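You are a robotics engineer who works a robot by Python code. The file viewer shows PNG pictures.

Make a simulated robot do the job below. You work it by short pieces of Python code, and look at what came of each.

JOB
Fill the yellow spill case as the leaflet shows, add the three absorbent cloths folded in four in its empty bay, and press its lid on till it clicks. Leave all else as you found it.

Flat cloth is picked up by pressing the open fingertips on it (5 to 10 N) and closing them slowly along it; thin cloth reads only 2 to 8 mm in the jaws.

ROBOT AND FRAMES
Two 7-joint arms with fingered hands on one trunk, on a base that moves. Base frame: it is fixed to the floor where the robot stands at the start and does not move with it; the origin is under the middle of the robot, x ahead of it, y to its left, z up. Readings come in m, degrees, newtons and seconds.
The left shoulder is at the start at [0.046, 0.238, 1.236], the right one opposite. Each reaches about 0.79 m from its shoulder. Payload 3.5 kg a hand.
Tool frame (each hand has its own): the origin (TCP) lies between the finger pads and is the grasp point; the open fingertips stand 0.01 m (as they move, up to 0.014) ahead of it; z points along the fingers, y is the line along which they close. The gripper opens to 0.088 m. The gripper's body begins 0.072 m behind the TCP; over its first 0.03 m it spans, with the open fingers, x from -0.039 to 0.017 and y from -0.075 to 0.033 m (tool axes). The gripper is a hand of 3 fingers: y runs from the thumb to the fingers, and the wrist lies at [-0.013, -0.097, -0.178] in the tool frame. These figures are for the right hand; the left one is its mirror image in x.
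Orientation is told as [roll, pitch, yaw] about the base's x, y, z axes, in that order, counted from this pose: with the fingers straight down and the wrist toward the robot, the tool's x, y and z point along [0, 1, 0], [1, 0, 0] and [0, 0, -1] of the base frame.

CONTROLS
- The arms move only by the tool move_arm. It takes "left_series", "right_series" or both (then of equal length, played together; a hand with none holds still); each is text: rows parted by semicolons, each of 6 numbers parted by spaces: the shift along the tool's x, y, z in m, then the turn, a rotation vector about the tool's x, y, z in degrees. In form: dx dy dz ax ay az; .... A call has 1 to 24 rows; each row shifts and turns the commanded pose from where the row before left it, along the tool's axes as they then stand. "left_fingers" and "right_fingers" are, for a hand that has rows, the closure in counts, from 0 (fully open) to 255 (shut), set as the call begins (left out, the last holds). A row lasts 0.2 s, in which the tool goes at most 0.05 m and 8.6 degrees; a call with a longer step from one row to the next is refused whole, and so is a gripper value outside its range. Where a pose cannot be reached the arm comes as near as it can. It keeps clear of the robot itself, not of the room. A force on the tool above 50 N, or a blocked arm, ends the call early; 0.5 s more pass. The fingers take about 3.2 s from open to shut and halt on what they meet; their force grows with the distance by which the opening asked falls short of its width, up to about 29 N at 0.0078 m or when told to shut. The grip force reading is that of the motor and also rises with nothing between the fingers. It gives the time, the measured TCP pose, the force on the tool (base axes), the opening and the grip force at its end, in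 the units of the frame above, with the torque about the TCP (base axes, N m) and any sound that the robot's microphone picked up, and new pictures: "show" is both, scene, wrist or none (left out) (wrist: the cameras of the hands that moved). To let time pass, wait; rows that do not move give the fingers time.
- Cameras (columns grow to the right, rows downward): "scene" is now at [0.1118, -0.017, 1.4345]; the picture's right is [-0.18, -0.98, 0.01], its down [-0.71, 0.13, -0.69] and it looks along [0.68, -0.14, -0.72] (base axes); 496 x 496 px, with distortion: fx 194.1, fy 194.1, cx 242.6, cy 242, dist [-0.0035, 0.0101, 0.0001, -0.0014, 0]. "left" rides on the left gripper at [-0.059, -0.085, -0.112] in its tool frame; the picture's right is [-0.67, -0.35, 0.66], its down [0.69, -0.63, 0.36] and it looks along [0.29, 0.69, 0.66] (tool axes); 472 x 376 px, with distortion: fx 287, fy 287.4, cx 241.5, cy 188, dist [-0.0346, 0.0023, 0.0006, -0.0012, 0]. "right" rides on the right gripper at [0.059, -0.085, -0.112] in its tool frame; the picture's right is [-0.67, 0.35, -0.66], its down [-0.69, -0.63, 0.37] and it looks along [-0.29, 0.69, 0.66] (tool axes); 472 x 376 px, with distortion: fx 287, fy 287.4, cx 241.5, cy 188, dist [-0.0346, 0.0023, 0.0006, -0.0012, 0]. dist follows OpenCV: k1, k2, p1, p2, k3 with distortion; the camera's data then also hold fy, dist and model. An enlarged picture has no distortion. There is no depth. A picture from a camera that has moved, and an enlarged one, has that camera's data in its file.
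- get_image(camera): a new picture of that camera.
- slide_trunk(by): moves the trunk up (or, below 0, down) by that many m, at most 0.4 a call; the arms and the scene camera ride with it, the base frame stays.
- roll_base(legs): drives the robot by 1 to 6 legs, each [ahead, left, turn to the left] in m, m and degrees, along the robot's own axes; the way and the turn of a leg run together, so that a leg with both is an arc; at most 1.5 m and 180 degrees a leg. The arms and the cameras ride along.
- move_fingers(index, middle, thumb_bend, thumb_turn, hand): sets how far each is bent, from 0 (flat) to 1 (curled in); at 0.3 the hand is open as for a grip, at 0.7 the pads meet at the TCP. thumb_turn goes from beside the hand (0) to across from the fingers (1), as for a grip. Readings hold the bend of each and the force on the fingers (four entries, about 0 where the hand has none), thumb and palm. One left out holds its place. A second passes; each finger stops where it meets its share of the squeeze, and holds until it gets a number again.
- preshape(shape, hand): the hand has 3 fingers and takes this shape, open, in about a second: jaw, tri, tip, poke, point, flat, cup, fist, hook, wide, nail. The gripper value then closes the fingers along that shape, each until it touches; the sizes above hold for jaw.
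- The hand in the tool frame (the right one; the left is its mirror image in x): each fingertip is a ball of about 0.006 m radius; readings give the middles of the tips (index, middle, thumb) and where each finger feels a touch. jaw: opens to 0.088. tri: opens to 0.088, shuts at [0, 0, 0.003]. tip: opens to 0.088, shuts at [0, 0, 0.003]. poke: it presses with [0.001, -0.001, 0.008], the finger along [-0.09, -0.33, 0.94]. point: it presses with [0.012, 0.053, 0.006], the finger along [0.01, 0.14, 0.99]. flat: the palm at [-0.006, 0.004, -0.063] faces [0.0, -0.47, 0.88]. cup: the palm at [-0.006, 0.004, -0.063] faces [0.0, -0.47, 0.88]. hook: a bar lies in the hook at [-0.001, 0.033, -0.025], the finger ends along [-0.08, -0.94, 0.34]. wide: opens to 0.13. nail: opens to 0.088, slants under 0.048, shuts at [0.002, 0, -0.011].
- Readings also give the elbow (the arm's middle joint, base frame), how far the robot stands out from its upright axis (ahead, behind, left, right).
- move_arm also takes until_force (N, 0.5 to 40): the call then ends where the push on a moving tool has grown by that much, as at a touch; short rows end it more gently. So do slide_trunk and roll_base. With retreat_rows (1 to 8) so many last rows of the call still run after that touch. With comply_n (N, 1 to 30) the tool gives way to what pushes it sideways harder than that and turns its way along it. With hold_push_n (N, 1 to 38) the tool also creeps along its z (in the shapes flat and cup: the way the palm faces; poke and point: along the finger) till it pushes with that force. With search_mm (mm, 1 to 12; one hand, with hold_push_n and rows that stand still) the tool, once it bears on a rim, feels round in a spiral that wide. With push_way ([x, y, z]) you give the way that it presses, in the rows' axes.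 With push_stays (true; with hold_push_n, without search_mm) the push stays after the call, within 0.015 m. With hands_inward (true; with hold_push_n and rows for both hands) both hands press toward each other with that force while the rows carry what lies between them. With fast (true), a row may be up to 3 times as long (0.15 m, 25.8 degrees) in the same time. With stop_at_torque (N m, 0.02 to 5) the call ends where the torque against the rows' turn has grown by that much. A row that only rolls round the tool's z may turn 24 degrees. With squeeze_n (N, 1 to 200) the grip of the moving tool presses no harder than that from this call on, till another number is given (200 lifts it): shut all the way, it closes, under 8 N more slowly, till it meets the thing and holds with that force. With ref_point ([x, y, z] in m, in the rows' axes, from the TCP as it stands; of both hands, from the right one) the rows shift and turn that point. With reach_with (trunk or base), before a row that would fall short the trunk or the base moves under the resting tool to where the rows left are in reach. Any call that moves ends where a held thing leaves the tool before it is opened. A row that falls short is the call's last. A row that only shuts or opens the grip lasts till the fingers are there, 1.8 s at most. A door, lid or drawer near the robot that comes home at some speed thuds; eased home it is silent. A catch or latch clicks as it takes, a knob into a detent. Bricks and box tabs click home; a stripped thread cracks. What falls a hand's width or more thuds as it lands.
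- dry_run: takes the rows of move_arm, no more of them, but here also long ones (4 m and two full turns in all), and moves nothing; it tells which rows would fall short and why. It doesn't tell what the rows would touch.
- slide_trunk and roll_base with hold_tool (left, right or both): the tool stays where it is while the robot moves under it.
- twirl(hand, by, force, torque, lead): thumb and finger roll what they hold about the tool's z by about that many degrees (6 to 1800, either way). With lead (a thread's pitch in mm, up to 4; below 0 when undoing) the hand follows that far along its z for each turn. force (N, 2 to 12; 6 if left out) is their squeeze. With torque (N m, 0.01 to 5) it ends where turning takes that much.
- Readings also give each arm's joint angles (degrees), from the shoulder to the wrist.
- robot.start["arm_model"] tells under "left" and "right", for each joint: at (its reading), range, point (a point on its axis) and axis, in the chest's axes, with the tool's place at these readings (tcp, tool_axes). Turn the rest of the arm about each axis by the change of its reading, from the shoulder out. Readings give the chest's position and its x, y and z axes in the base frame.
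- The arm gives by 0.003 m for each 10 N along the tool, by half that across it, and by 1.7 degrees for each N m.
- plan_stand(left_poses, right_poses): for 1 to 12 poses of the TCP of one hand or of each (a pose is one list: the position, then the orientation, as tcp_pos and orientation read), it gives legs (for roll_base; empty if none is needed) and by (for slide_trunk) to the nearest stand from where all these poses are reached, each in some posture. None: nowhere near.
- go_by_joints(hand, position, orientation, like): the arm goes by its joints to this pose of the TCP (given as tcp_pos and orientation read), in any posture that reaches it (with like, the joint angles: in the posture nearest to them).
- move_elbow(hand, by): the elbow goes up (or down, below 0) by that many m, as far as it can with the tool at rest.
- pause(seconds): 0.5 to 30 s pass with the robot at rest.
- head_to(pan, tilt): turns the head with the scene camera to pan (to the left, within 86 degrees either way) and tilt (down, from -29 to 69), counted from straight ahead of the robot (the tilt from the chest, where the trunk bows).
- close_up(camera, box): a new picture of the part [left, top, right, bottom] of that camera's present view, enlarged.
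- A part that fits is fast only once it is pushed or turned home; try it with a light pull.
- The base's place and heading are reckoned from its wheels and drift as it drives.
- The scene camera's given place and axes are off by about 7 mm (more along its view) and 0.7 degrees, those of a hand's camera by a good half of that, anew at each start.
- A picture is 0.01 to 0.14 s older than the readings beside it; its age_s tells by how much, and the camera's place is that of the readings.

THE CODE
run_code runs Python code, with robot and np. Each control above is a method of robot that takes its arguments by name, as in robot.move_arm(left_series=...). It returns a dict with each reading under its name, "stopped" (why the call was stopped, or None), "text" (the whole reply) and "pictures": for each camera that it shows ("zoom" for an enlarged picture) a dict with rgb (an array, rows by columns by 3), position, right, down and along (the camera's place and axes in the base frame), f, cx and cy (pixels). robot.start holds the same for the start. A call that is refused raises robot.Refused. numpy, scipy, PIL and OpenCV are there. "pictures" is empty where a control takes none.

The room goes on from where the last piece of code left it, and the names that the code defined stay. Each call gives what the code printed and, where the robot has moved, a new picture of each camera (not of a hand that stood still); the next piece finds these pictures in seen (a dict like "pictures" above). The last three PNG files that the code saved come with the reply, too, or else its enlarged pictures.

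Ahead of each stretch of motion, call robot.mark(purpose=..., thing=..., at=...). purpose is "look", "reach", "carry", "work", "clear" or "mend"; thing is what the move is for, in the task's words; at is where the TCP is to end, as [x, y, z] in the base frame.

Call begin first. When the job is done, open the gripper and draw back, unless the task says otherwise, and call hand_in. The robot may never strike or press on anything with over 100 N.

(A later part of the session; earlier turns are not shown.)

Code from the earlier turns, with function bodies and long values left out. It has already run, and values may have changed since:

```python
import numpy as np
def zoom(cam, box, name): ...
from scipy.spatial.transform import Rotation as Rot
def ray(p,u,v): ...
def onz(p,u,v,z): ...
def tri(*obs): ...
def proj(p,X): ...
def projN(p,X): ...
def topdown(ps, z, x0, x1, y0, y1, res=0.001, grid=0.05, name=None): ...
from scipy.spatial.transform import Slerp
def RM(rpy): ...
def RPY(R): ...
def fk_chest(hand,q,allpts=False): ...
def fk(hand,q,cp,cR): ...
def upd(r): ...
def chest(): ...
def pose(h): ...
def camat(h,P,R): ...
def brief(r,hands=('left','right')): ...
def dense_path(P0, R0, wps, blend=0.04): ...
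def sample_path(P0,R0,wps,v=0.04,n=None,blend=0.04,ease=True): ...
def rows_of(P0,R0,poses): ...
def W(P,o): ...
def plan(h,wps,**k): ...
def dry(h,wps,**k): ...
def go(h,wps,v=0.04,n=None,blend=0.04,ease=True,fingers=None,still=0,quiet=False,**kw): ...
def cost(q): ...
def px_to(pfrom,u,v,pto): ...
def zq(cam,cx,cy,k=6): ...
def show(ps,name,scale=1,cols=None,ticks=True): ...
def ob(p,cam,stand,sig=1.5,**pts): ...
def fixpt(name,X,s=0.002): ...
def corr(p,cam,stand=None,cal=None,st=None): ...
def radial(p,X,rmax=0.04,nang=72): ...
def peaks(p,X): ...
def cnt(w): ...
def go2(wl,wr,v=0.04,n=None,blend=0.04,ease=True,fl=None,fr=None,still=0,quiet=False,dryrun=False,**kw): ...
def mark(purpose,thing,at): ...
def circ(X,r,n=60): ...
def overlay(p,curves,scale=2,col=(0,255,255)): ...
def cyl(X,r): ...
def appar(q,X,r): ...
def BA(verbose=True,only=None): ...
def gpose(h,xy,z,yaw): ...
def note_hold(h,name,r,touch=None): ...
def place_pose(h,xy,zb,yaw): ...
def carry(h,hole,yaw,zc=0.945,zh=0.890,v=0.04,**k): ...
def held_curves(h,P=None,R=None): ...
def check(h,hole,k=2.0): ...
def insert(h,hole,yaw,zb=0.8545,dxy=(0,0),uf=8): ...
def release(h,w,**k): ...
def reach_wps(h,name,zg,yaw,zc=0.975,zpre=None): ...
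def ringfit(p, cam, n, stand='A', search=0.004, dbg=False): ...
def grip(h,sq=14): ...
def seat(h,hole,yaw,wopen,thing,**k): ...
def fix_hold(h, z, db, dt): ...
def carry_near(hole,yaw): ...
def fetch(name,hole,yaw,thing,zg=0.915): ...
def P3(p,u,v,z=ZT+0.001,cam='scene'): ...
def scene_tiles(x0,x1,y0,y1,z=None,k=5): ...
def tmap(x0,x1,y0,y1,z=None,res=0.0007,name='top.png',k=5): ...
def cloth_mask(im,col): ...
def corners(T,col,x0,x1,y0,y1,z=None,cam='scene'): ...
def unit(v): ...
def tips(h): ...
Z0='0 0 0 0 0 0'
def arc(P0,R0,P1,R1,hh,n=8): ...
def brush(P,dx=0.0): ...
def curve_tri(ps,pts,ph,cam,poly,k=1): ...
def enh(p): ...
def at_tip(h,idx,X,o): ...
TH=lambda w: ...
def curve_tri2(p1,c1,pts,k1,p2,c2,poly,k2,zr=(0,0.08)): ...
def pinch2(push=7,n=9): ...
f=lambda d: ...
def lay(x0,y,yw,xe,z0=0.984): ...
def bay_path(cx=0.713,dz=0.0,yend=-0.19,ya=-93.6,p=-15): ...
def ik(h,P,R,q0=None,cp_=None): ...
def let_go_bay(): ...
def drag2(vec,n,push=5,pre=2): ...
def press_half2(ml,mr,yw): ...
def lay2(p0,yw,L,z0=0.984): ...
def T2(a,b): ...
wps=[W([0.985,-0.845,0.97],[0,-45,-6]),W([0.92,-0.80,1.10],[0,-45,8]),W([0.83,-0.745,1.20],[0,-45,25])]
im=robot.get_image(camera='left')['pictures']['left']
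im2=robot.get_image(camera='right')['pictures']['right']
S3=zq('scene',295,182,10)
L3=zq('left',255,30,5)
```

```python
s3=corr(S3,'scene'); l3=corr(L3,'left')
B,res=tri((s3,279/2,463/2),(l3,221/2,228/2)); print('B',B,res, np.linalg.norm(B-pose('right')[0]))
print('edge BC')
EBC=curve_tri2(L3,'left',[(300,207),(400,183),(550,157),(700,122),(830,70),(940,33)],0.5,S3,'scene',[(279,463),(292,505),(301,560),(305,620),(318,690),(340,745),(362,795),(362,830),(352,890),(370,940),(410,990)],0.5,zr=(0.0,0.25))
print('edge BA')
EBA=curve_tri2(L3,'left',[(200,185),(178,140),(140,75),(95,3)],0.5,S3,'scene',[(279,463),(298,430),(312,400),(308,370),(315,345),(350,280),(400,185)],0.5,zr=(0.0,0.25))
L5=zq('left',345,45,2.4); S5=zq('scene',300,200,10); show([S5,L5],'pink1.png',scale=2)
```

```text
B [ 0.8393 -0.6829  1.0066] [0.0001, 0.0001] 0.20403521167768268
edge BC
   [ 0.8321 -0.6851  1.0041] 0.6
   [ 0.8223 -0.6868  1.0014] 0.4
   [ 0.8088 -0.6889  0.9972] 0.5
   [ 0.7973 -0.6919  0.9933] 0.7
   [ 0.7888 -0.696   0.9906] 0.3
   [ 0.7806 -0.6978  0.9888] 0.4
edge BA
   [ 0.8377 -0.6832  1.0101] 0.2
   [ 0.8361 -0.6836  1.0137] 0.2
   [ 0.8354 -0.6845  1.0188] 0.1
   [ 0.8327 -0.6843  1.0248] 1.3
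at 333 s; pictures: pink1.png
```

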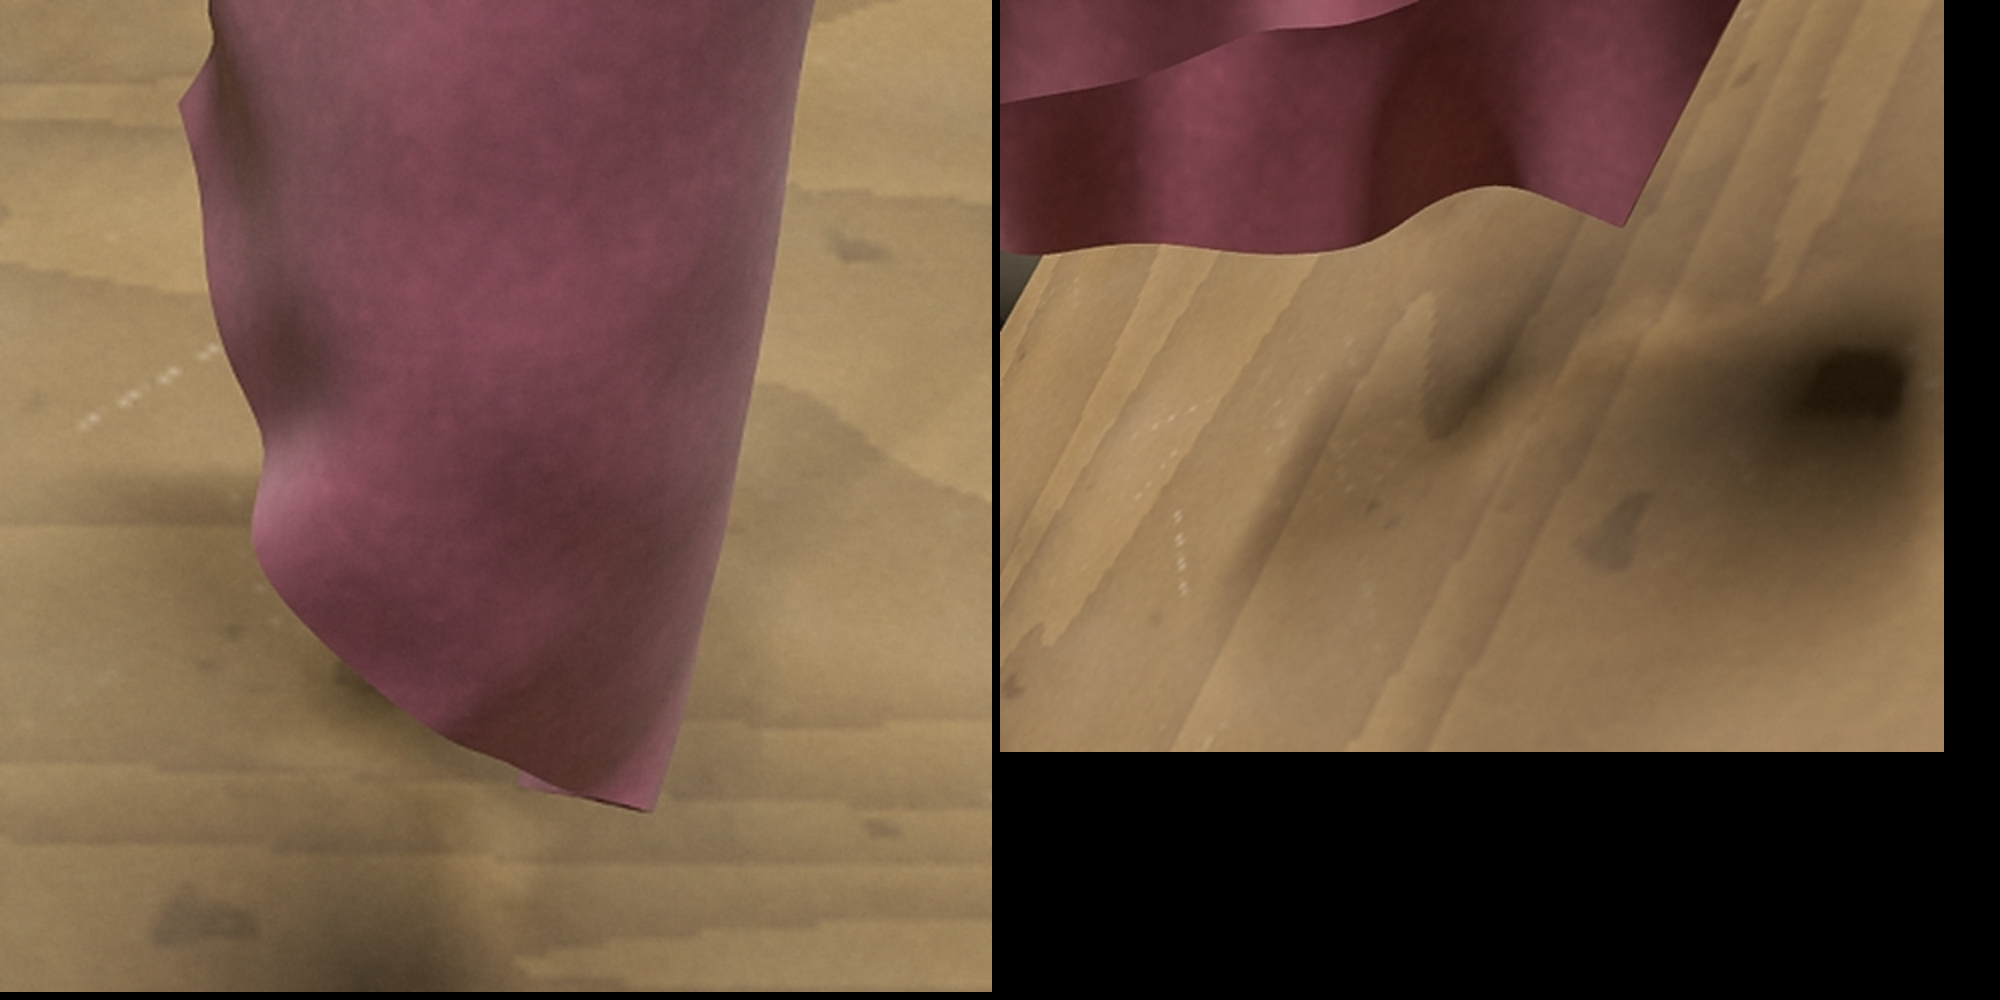

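```python
Pr,Rr=pose('right')
PR2=np.array([0.79,-0.735,1.20]); yaw2=88
c,s=np.cos(np.radians(yaw2-24.7)),np.sin(np.radians(yaw2-24.7)); d=B-Pr
Bp=PR2+np.array([c*d[0]-s*d[1],s*d[0]+c*d[1],d[2]]); print('B predicted',Bp)
oB=[-72,0,-8]
pre=Bp+np.array([0.004,0.065,0.035])
wl=[W([0.735,-0.57,1.0],[-35,-5,-16]),W(pre,oB)]
wr=[W((Pr+PR2)/2,[0,-45,56]),W(PR2,[0,-45,yaw2])]
go2(wl,wr,n=16,dryrun=True)
go2(wl+[W(Bp+[-0.005,-0.022,0.018],oB),W([0.76,-0.60,1.10],[-30,-25,0]),W([0.80,-0.57,1.13],[0,-45,5])],wr+[W(PR2+[0,0,0.001],[0,-45,yaw2]),W([0.80,-0.75,1.16],[0,-45,45]),W([0.817,-0.768,1.13],[0,-45,5])],n=24,dryrun=True)
```

```text
B predicted [ 0.7377 -0.7002  1.0059]
16 every row is in reach
left fingertips at the last pose, as now bent (base frame): [[0.76, -0.643, 1.044], [0.76, -0.638, 1.031], [0.723, -0.635, 1.04]]
right fingertips at the last pose, as now bent (base frame): [[0.784, -0.73, 1.199], [0.8, -0.729, 1.198], [0.789, -0.737, 1.192]]
24 every row is in reach
left fingertips at the last pose, as now bent (base frame): [[0.816, -0.574, 1.141], [0.814, -0.56, 1.141], [0.788, -0.571, 1.115]]
right fingertips at the last pose, as now bent (base frame): [[0.821, -0.762, 1.129], [0.823, -0.777, 1.128], [0.814, -0.768, 1.122]]
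at 333 s; pictures: scene
```

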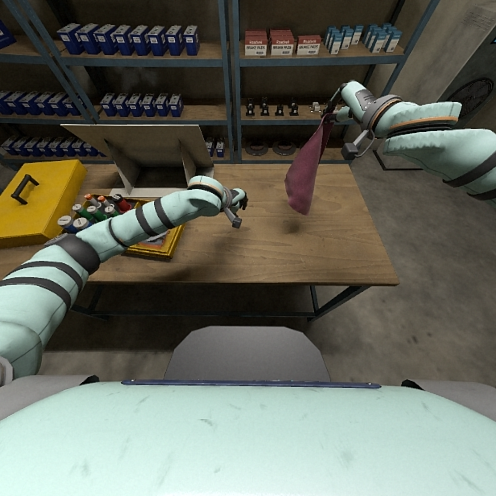

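```python
pre=Bp+np.array([0.002,0.072,0.035])
wl=[W([0.733,-0.565,1.0],[-35,-5,-16]),W(pre,oB)]
mark('reach','pink cloth',Bp+[0,-0.02,0.02])
r=go2(wl,wr,n=16,fl=cnt(0.036),still=3)
S3=zq('scene',290,200,5); L3=zq('left',280,200,1.3)
show([S3,L3],'pink1.png',scale=2)
```

```text
t=336.9 stop=None
 left P=[0.7397, -0.6281, 1.0408] O=[-71.9, 0.2, -7.8] F=[0.0, -1.1, 0.9] T=[0.43, 0.01, -0.06] open=0.0344 grip=0.1 ff=[0.1, 0.1, 0.1, 0.0, 0.1, 0.0] q=[39.8, 25.6, -35.2, 95.2, 82.1, -40.9, 61.7]
 right P=[0.7898, -0.7349, 1.2001] O=[0.2, -44.8, 87.7] F=[-1.2, -1.5, -1.7] T=[0.25, -0.14, -0.06] open=0.0 grip=28.6 ff=[0.0, 0.0, 0.1, 0.1, 0.1, 0.1] q=[105.1, 68.2, -114.7, 77.3, 8.2, 73.0, 51.6]
 base=[0.237, -0.6147, 4.8] chest=[0.2278, -0.617, 1.2306]
 extra={'left_mean force': [0.14, -1.41, 0.79], 'right_mean force': [-1.04, -1.57, -1.58], "left joints allow a turn about the tool's z of": [100.0, -120.0], "right joints allow a turn about the tool's z of": [80.0, -290.0]}
at 337 s; pictures: scene, right, left, pink1.png
```

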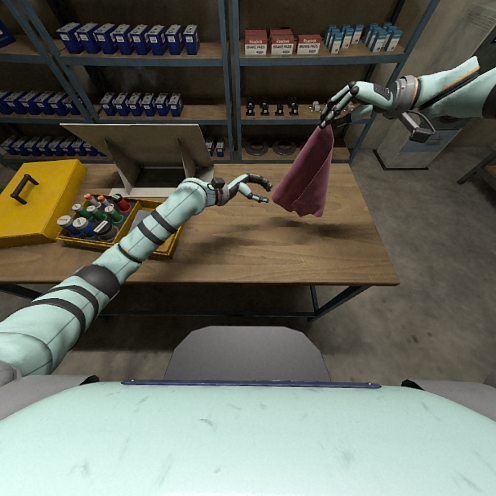

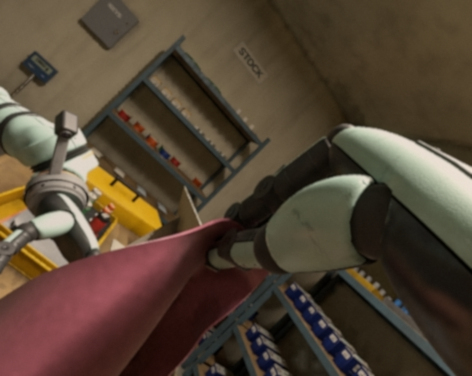

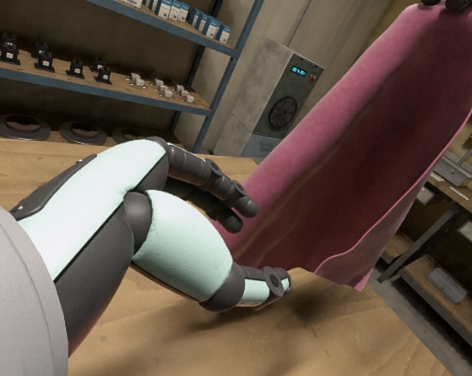

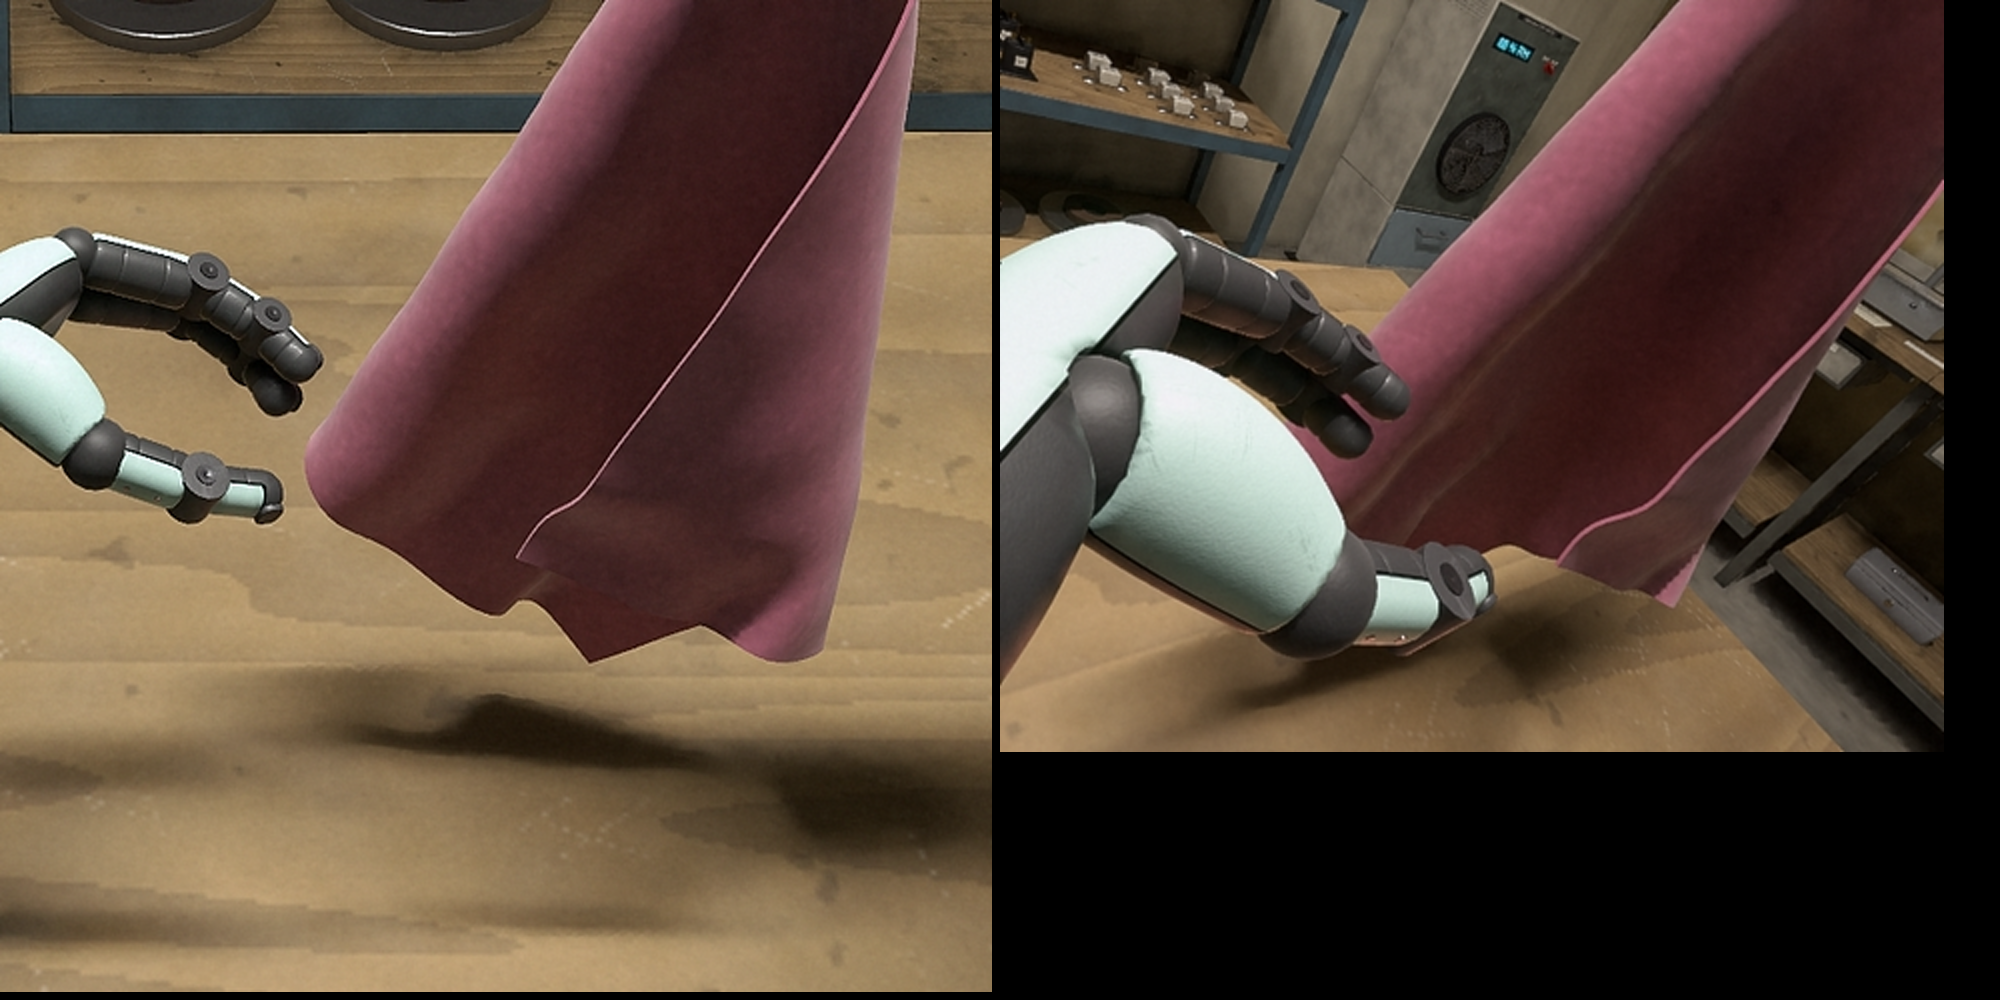

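```python
S3=zq('scene',300,203,10); L3=zq('left',345,240,3)
show([(255*(S3['rgb']/255.)**0.7).astype(np.uint8),(255*(L3['rgb']/255.)**0.7).astype(np.uint8)],'pink1.png',scale=2)
```

```text
at 340 s; pictures: pink1.png
```

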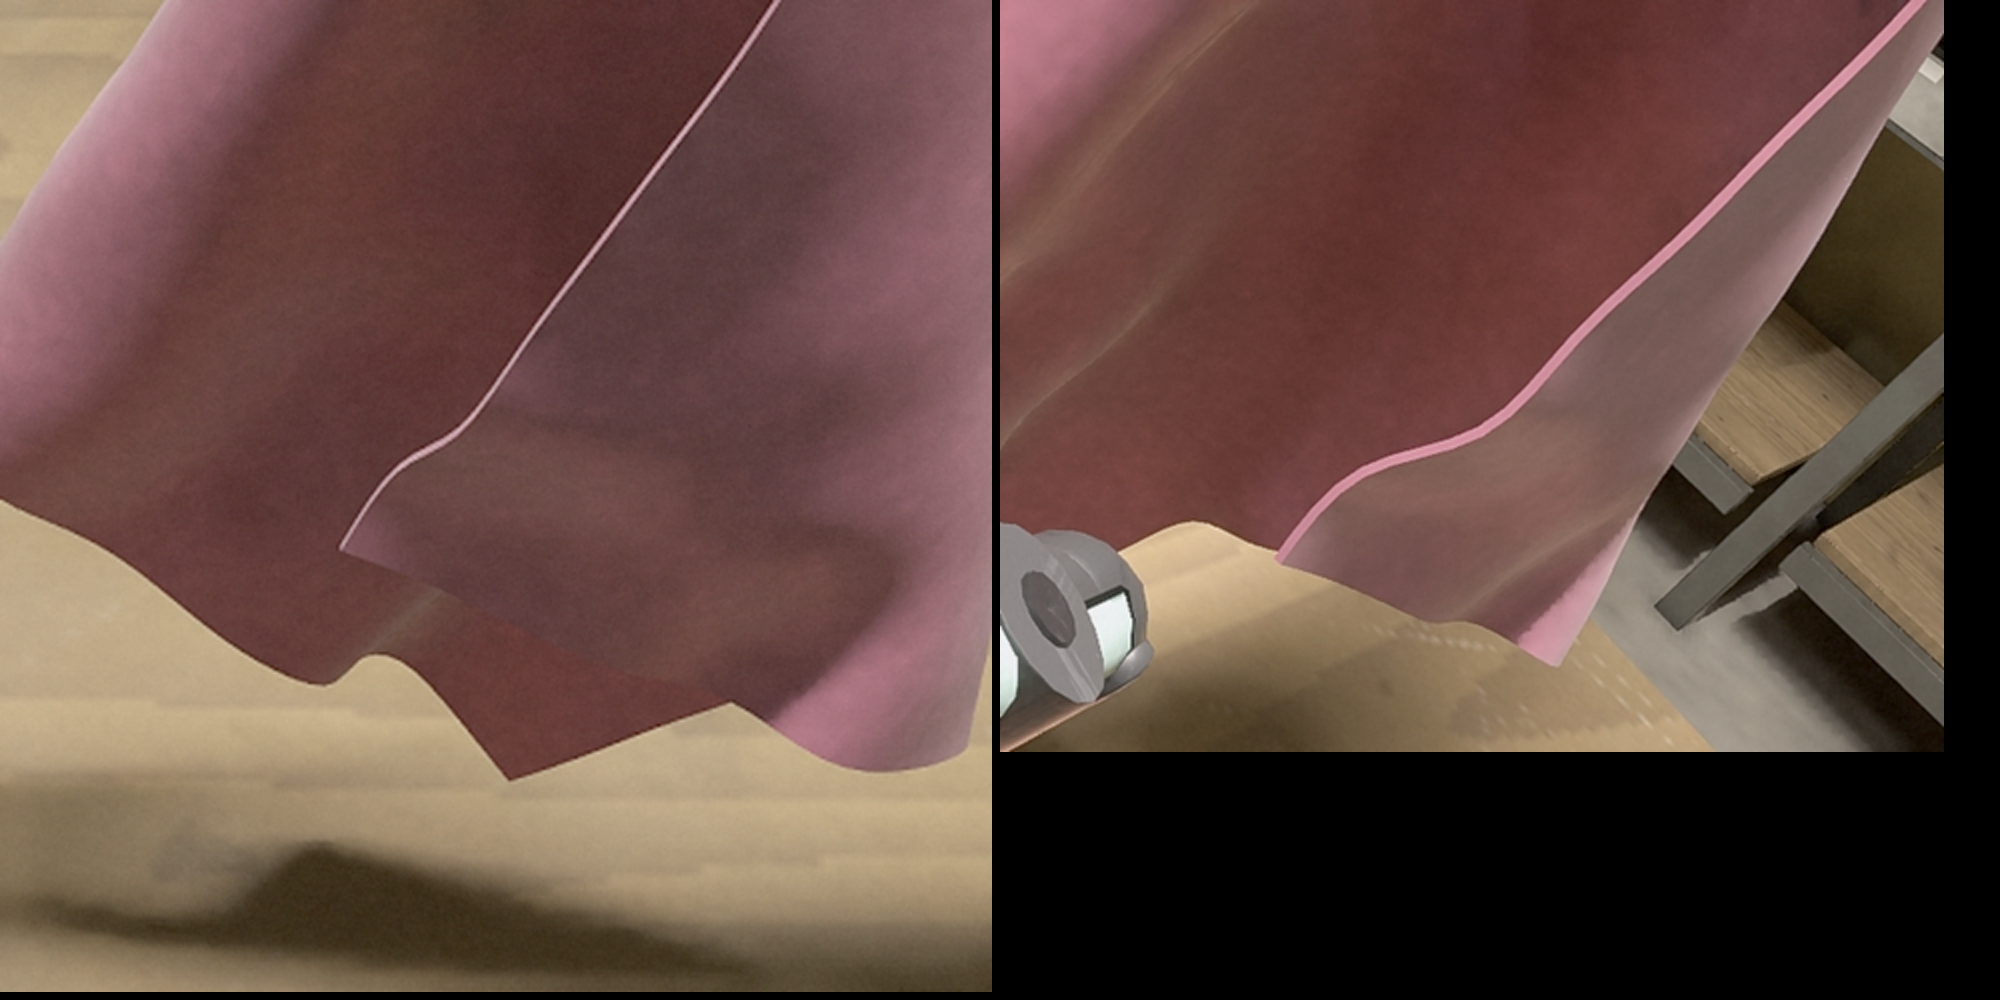

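```python
s3=corr(S3,'scene'); l3=corr(L3,'left')
B,res=tri((s3,342/2,549/2),(l3,278/2,561/2)); print('B',B,res)
print('edge BA')
EBA=curve_tri2(L3,'left',[(320,510),(370,468),(430,448),(500,415),(590,320),(700,225),(920,10)],0.5,S3,'scene',[(342,549),(370,500),(400,467),(450,438),(475,412),(540,320),(640,190),(775,3)],0.5,zr=(0.1,0.3))
print('edge BC')
EBC=curve_tri2(L3,'left',[(340,583),(390,606),(440,623),(480,624),(520,643),(558,667)],0.5,S3,'scene',[(342,549),(440,590),(540,640),(640,675),(730,702),(780,735),(840,766),(900,770),(968,748)],0.5,zr=(0.05,0.25))
```

```text
B [ 0.7329 -0.7044  1.0069] [0.0008, 0.0008]
edge BA
   [ 0.7346 -0.7073  1.0156] 0.3
   [ 0.7347 -0.7109  1.0231] 0.5
   [ 0.7318 -0.7137  1.03  ] 0.3
   [ 0.7288 -0.7156  1.0393] 0.7
   [ 0.7301 -0.7202  1.0543] 0.5
   [ 0.7295 -0.7244  1.0705] 1.3
   [ 0.7307 -0.7335  1.1023] 2.3
edge BC
   [ 0.7633 -0.8182  0.9359] 0.3
   [ 0.7503 -0.8082  0.9485] 0.2
   [ 0.7402 -0.8018  0.959 ] 0.1
   [ 0.7143 -0.7172  1.0172] 0.1
   [ 0.72   -0.7633  0.9923] 0.1
   [ 0.7164 -0.7744  0.9881] 0.1
at 340 s; pictures: none, as the robot has not moved
```

```python
gB=B+0.026*np.array([0.02,-0.33,0.94])+0.021*np.array([-0.18,-0.93,-0.3]); print(gB)
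Pl,Rl=pose('left')
r=go('left',[W(gB-0.04*Rl[:,2],oB),W(gB,oB)],n=7,blend=0.02,still=1)
S3=zq('scene',296,200,10); L3=zq('left',265,235,2.5)
show([(255*(S3['rgb']/255.)**0.7).astype(np.uint8),(255*(L3['rgb']/255.)**0.7).astype(np.uint8)],'pink1.png',scale=2)
```

```text
[ 0.7296 -0.7326  1.0251]
t=341.8 stop=None
 left P=[0.7295, -0.7327, 1.0249] O=[-71.8, -0.3, -8.3] F=[0.1, -3.7, 0.4] T=[0.39, -0.01, 0.12] open=0.0344 grip=0.1 ff=[0.0, 0.0, 0.0, 0.0, 0.0, 0.0] q=[43.5, 12.2, -42.0, 87.7, 63.6, -36.2, 70.7]
 base=[0.237, -0.6147, 4.8] chest=[0.228, -0.6175, 1.2307]
 extra={"left joints allow a turn about the tool's z of": [10.0, -130.0]}
at 342 s; pictures: scene, left, pink1.png
```

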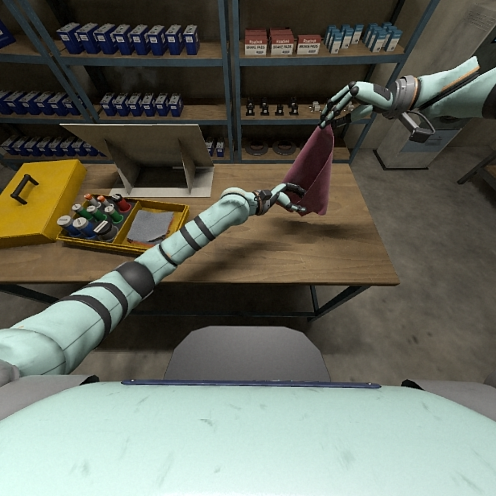

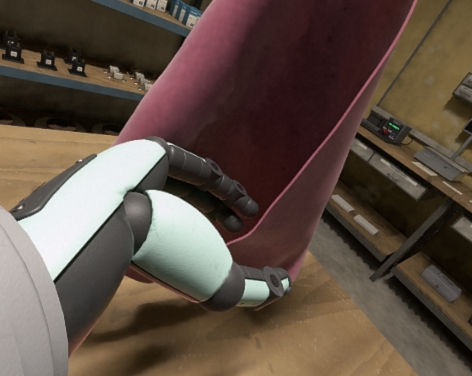

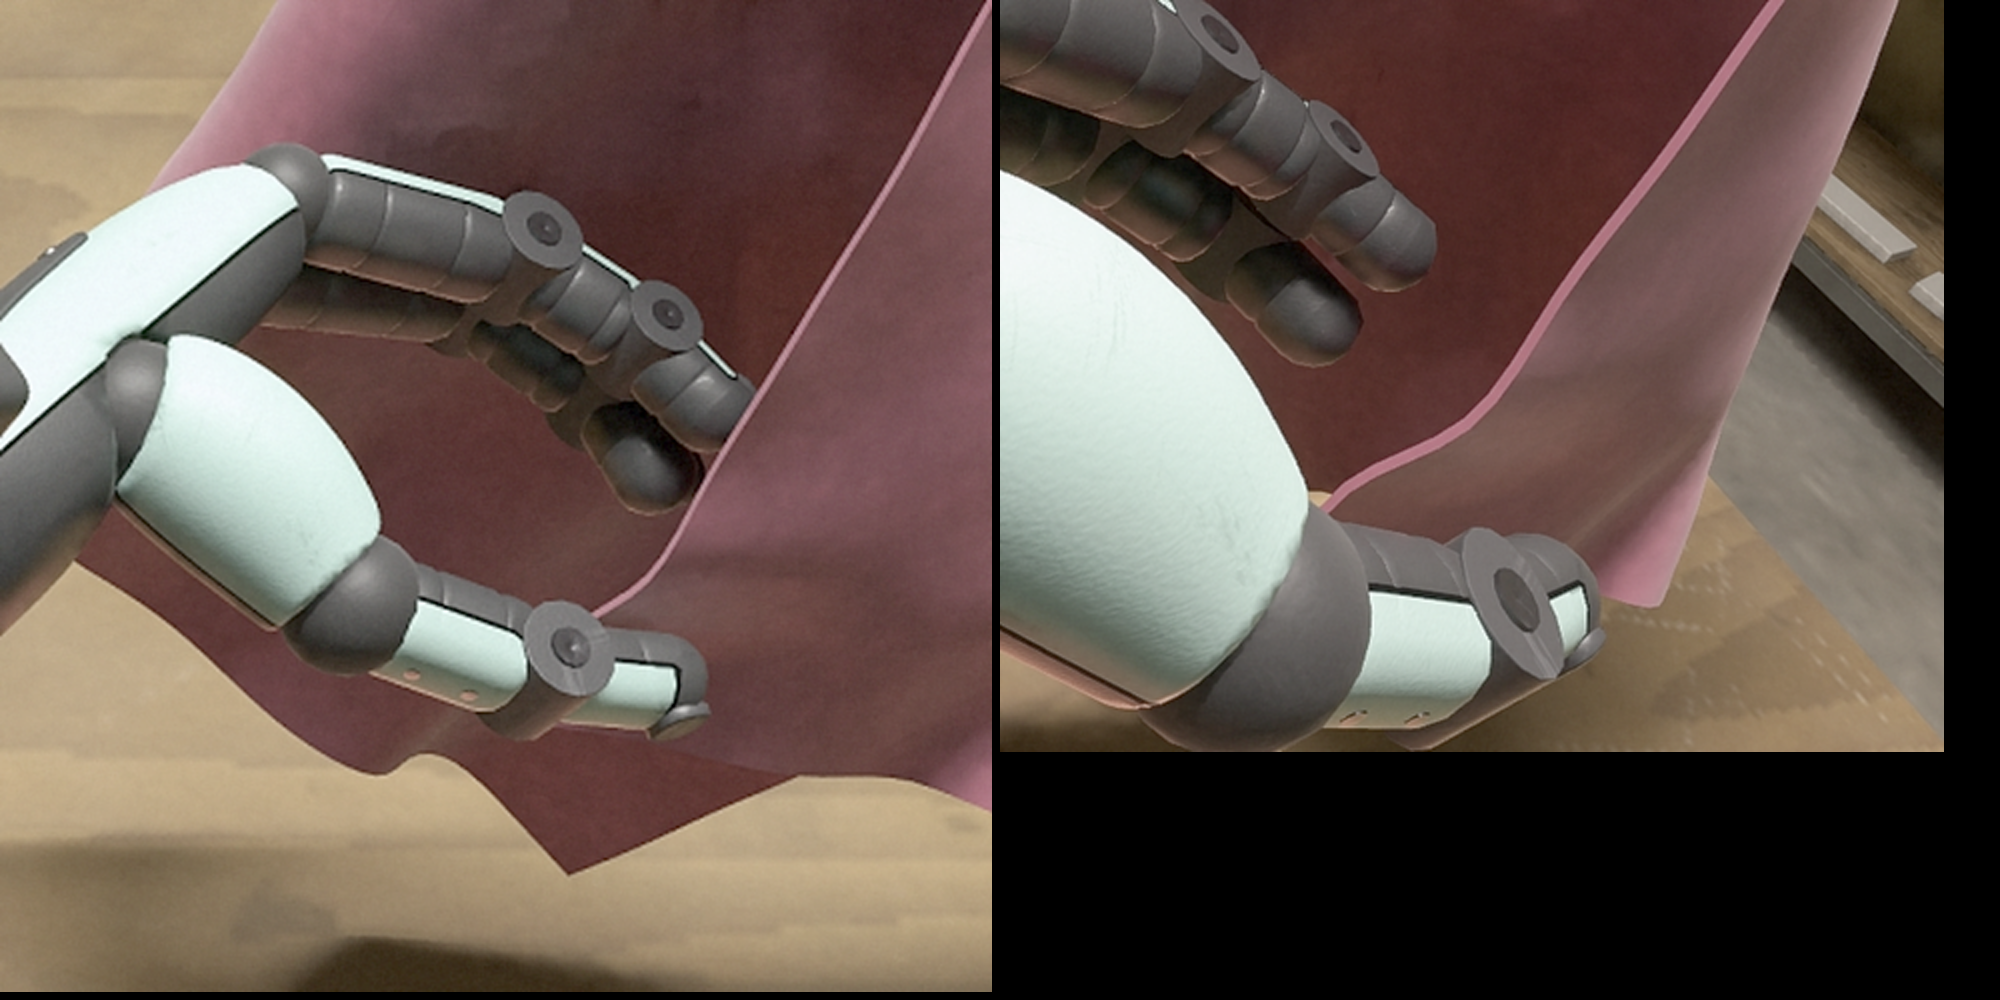

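```python
mark('work','pink cloth',gB)
r=upd(robot.move_arm(left_series=';'.join([Z0]*6),left_fingers=255,squeeze_n=200)); brief(r,('left',)); print(tips('left'))
Pl,Rl=pose('left');Pr,Rr=pose('right')
yw=5.0; ex=np.array([np.cos(np.radians(yw)),np.sin(np.radians(yw)),0]); ey=np.array([-ex[1],ex[0],0])
C1=np.array([0.70,-0.66,1.125]); D1=0.190
d0=Pl-Pr; D0=np.linalg.norm(d0); C0=(Pl+Pr)/2
Rend=RM([0,-20,yw])
sl=Slerp([0,1],Rot.from_matrix([Rl,Rend])); sr=Slerp([0,1],Rot.from_matrix([Rr,Rend]))
wl=[];wr=[]
for t in np.linspace(0,1,9)[1:]:
    om=np.arccos(d0@ey/D0); u=(np.sin((1-t)*om)*d0/D0+np.sin(t*om)*ey)/np.sin(om)
    D=D0+(D1-D0)*t-0.008*np.sin(np.pi*t); C=C0+(C1-C0)*t+np.array([0.01,0,0.012])*np.sin(np.pi*t)
    wl.append((C+u*D/2,sl([t]).as_matrix()[0])); wr.append((C-u*D/2,sr([t]).as_matrix()[0]))
print(D0,wl[-1][0],wr[-1][0])
go2(wl,wr,n=20,blend=0.01,dryrun=True)
S3=zq('scene',296,200,10); L3=zq('left',265,235,2.5)
show([(255*(S3['rgb']/255.)**0.7).astype(np.uint8),(255*(L3['rgb']/255.)**0.7).astype(np.uint8)],'pink1.png',scale=2)
```

```text
t=345.4 stop=None
 left P=[0.7293, -0.7325, 1.0249] O=[-72.0, -0.3, -8.3] F=[1.4, -2.6, 1.0] T=[0.38, -0.02, -0.18] open=0.0 grip=28.7 ff=[0.1, 0.1, 0.1, 0.0, 0.1, 0.1] q=[43.4, 12.3, -42.0, 87.7, 63.8, -35.9, 70.5]
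 base=[0.237, -0.6147, 4.8] chest=[0.2279, -0.6176, 1.2308]
 extra={'left_mean force': [0.41, -3.43, 0.86], 'right_mean force': [-1.15, -1.66, -1.5], "left joints allow a turn about the tool's z of": [10.0, -130.0]}
[[ 0.7292 -0.7374  1.0296]
 [ 0.7304 -0.7338  1.0136]
 [ 0.7258 -0.7342  1.0236]]
0.18521662992290955 [ 0.6917 -0.5654  1.125 ] [ 0.7083 -0.7546  1.125 ]
20 every row is in reach
left fingertips at the last pose, as now bent (base frame): [[0.694, -0.572, 1.123], [0.693, -0.556, 1.122], [0.689, -0.566, 1.122]]
right fingertips at the last pose, as now bent (base frame): [[0.712, -0.748, 1.122], [0.714, -0.764, 1.12], [0.702, -0.754, 1.118]]
at 346 s; pictures: scene, left, pink1.png
```

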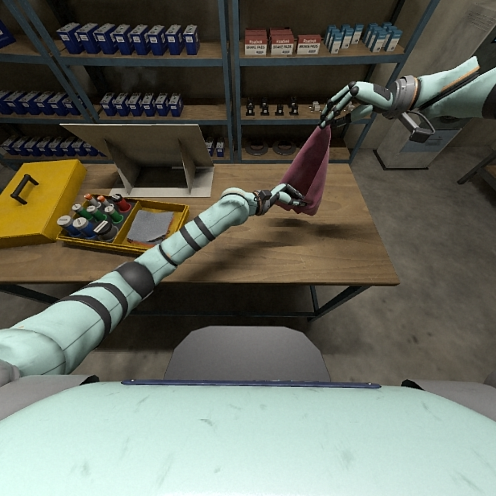

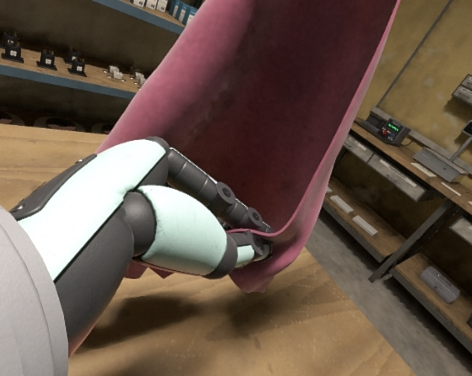

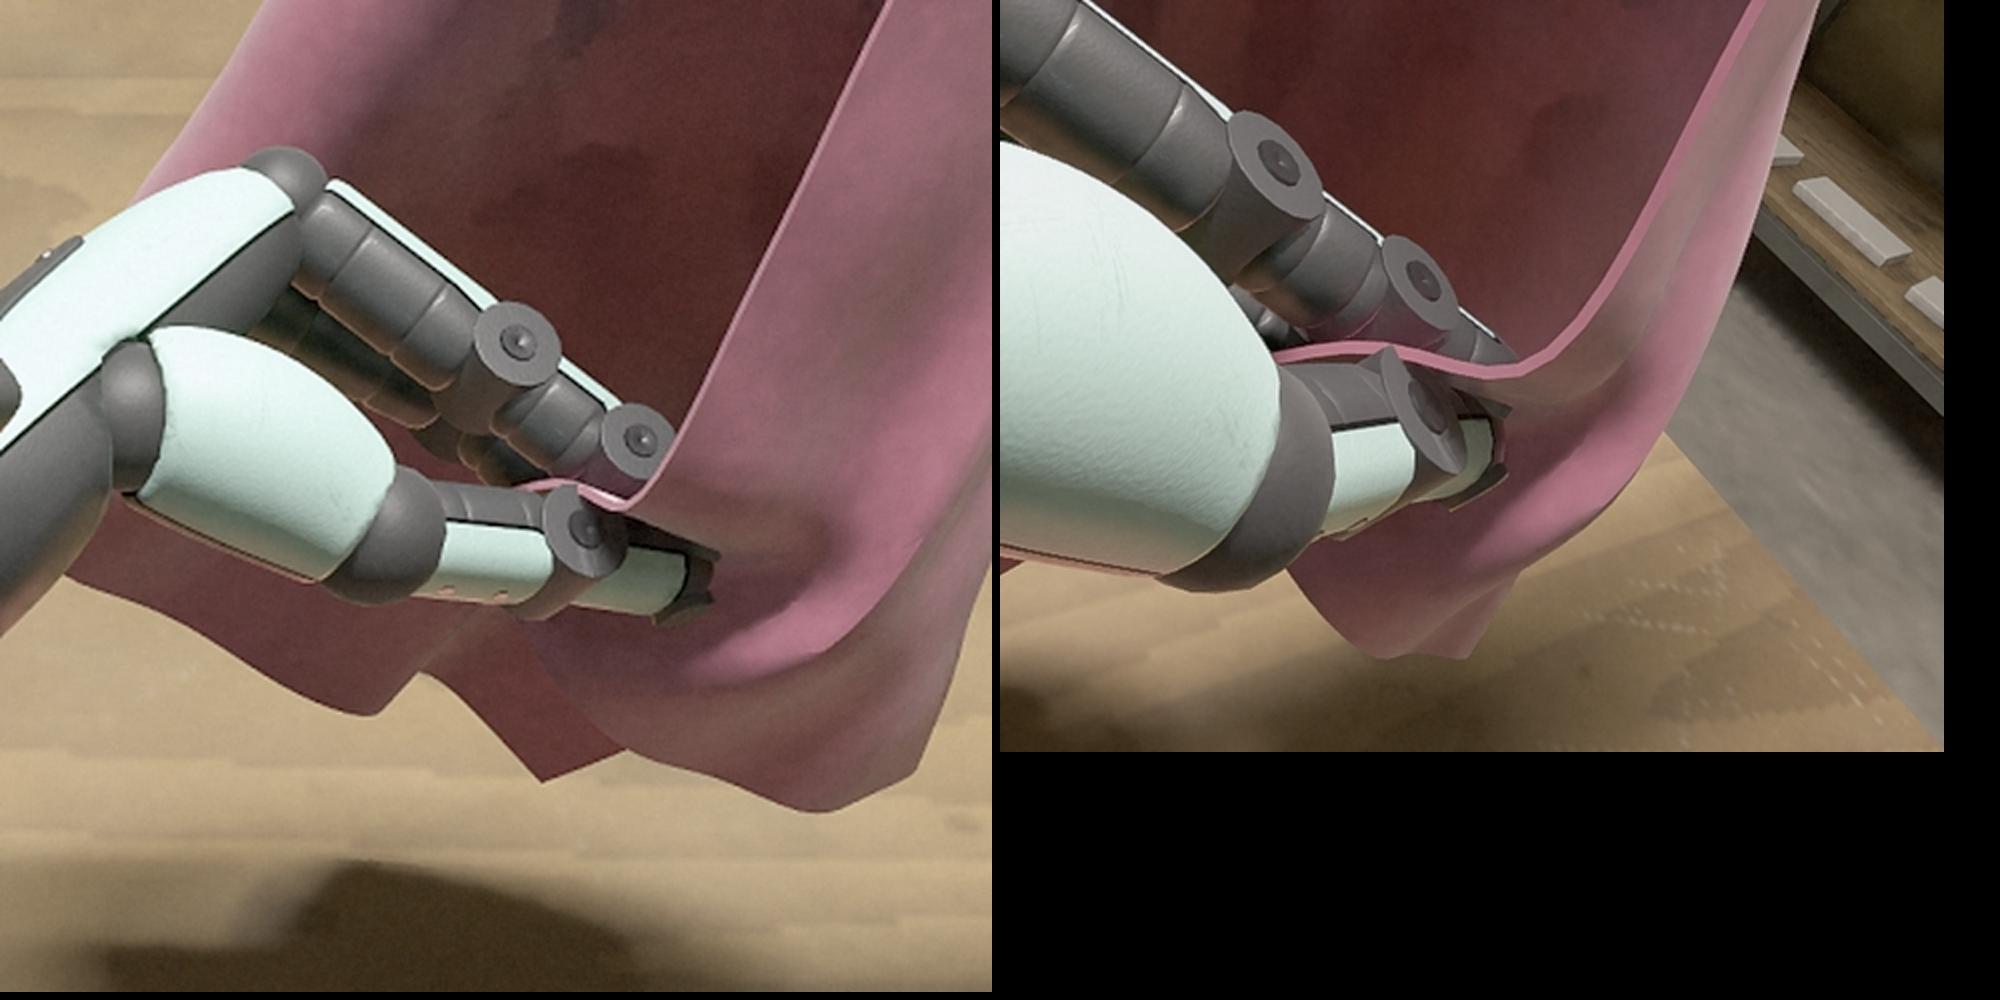

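```python
mark('work','pink cloth',wl[-1][0])
r=go2(wl,wr,n=20,blend=0.01,still=2)
print(tips('left'),tips('right'))
S3=zq('scene',280,200,3); 
show([(255*(S3['rgb']/255.)**0.8).astype(np.uint8)],'pink1.png',scale=2)
```

```text
t=350.8 stop=None
 left P=[0.6918, -0.5654, 1.1251] O=[-0.2, -19.7, 5.1] F=[-1.4, 0.6, 0.5] T=[-0.09, -0.05, -0.2] open=0.0 grip=29.1 ff=[0.1, 0.0, 0.1, 0.0, 0.1, 0.0] q=[60.6, 17.5, -42.3, 121.9, 72.5, -154.8, 126.7]
 right P=[0.7079, -0.7544, 1.1252] O=[-0.1, -20.1, 5.5] F=[-1.7, -0.5, 0.5] T=[0.0, -0.25, 0.17] open=0.0 grip=29.3 ff=[0.0, 0.0, 0.0, 0.0, 0.1, 0.0] q=[115.5, 74.6, -110.4, 139.2, 58.9, -79.2, 130.1]
 base=[0.237, -0.6147, 4.8] chest=[0.2269, -0.6172, 1.2321]
 extra={'left_mean force': [-1.63, 0.52, 0.09], 'right_mean force': [-1.75, -0.66, 0.23], "left joints allow a turn about the tool's z of": [200.0, 0.0], "right joints allow a turn about the tool's z of": [30.0, -50.0]}
[[ 0.6947 -0.5712  1.1234]
 [ 0.6936 -0.5548  1.1211]
 [ 0.6911 -0.5662  1.1245]] [[ 0.71   -0.7484  1.1225]
 [ 0.7129 -0.7642  1.1206]
 [ 0.7014 -0.7559  1.1184]]
at 351 s; pictures: scene, right, left, pink1.png
```

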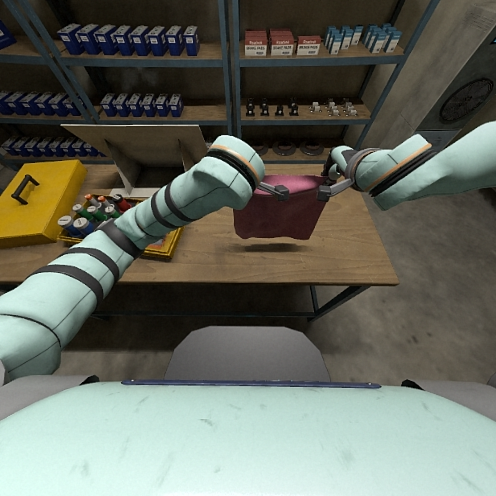

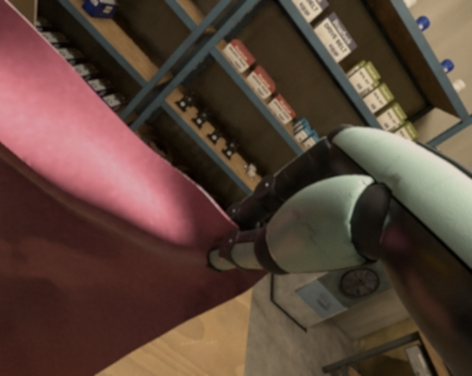

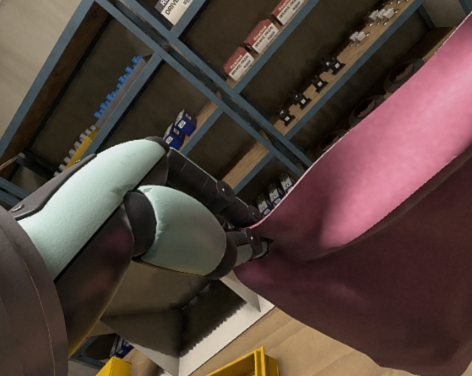

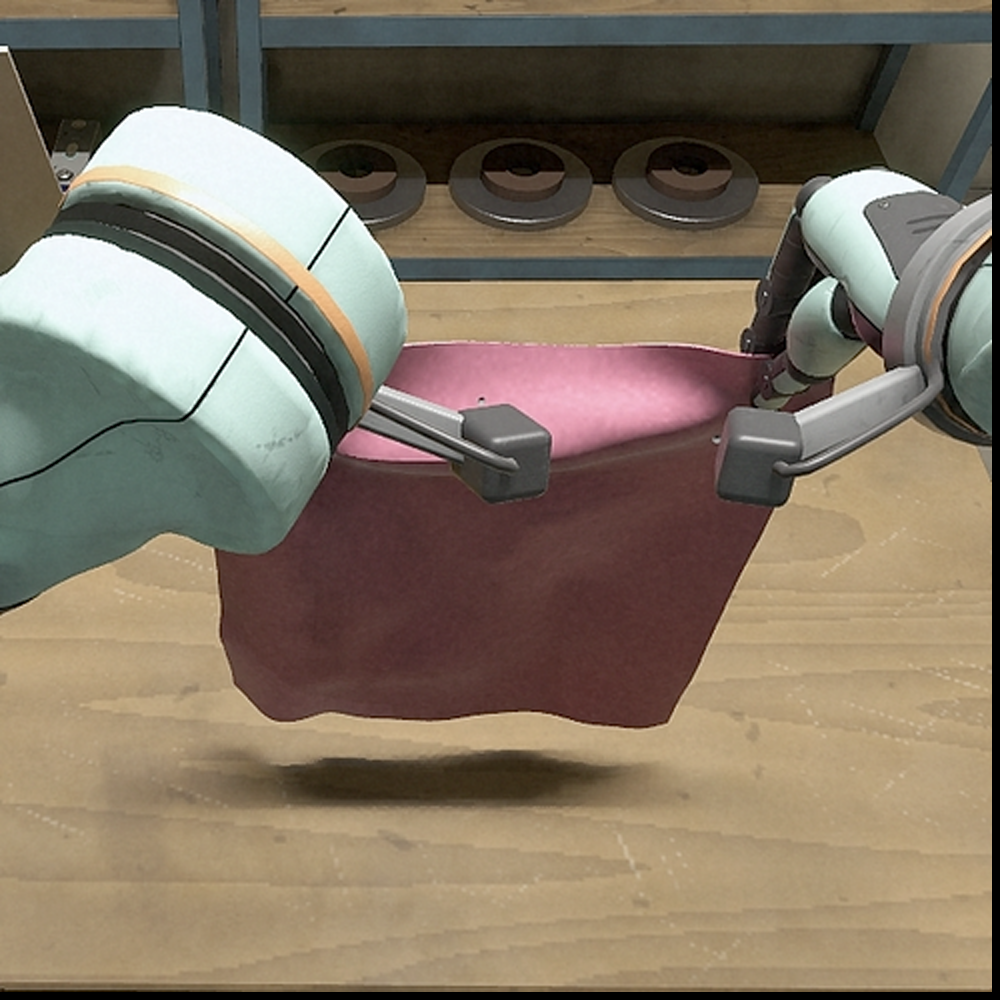

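```python
gam=lambda p,g=0.7:(255*(p['rgb']/255.)**g).astype(np.uint8)
LF=robot.get_image(camera='left')['pictures']['left']; RF=robot.get_image(camera='right')['pictures']['right']
S3=zq('scene',272,220,5.5)
show([gam(LF),gam(RF)],'pink1.png',scale=2)
show([gam(S3,0.6)],'pink2.png',scale=2)
```

```text
at 352 s; pictures: pink1.png, pink2.png
```

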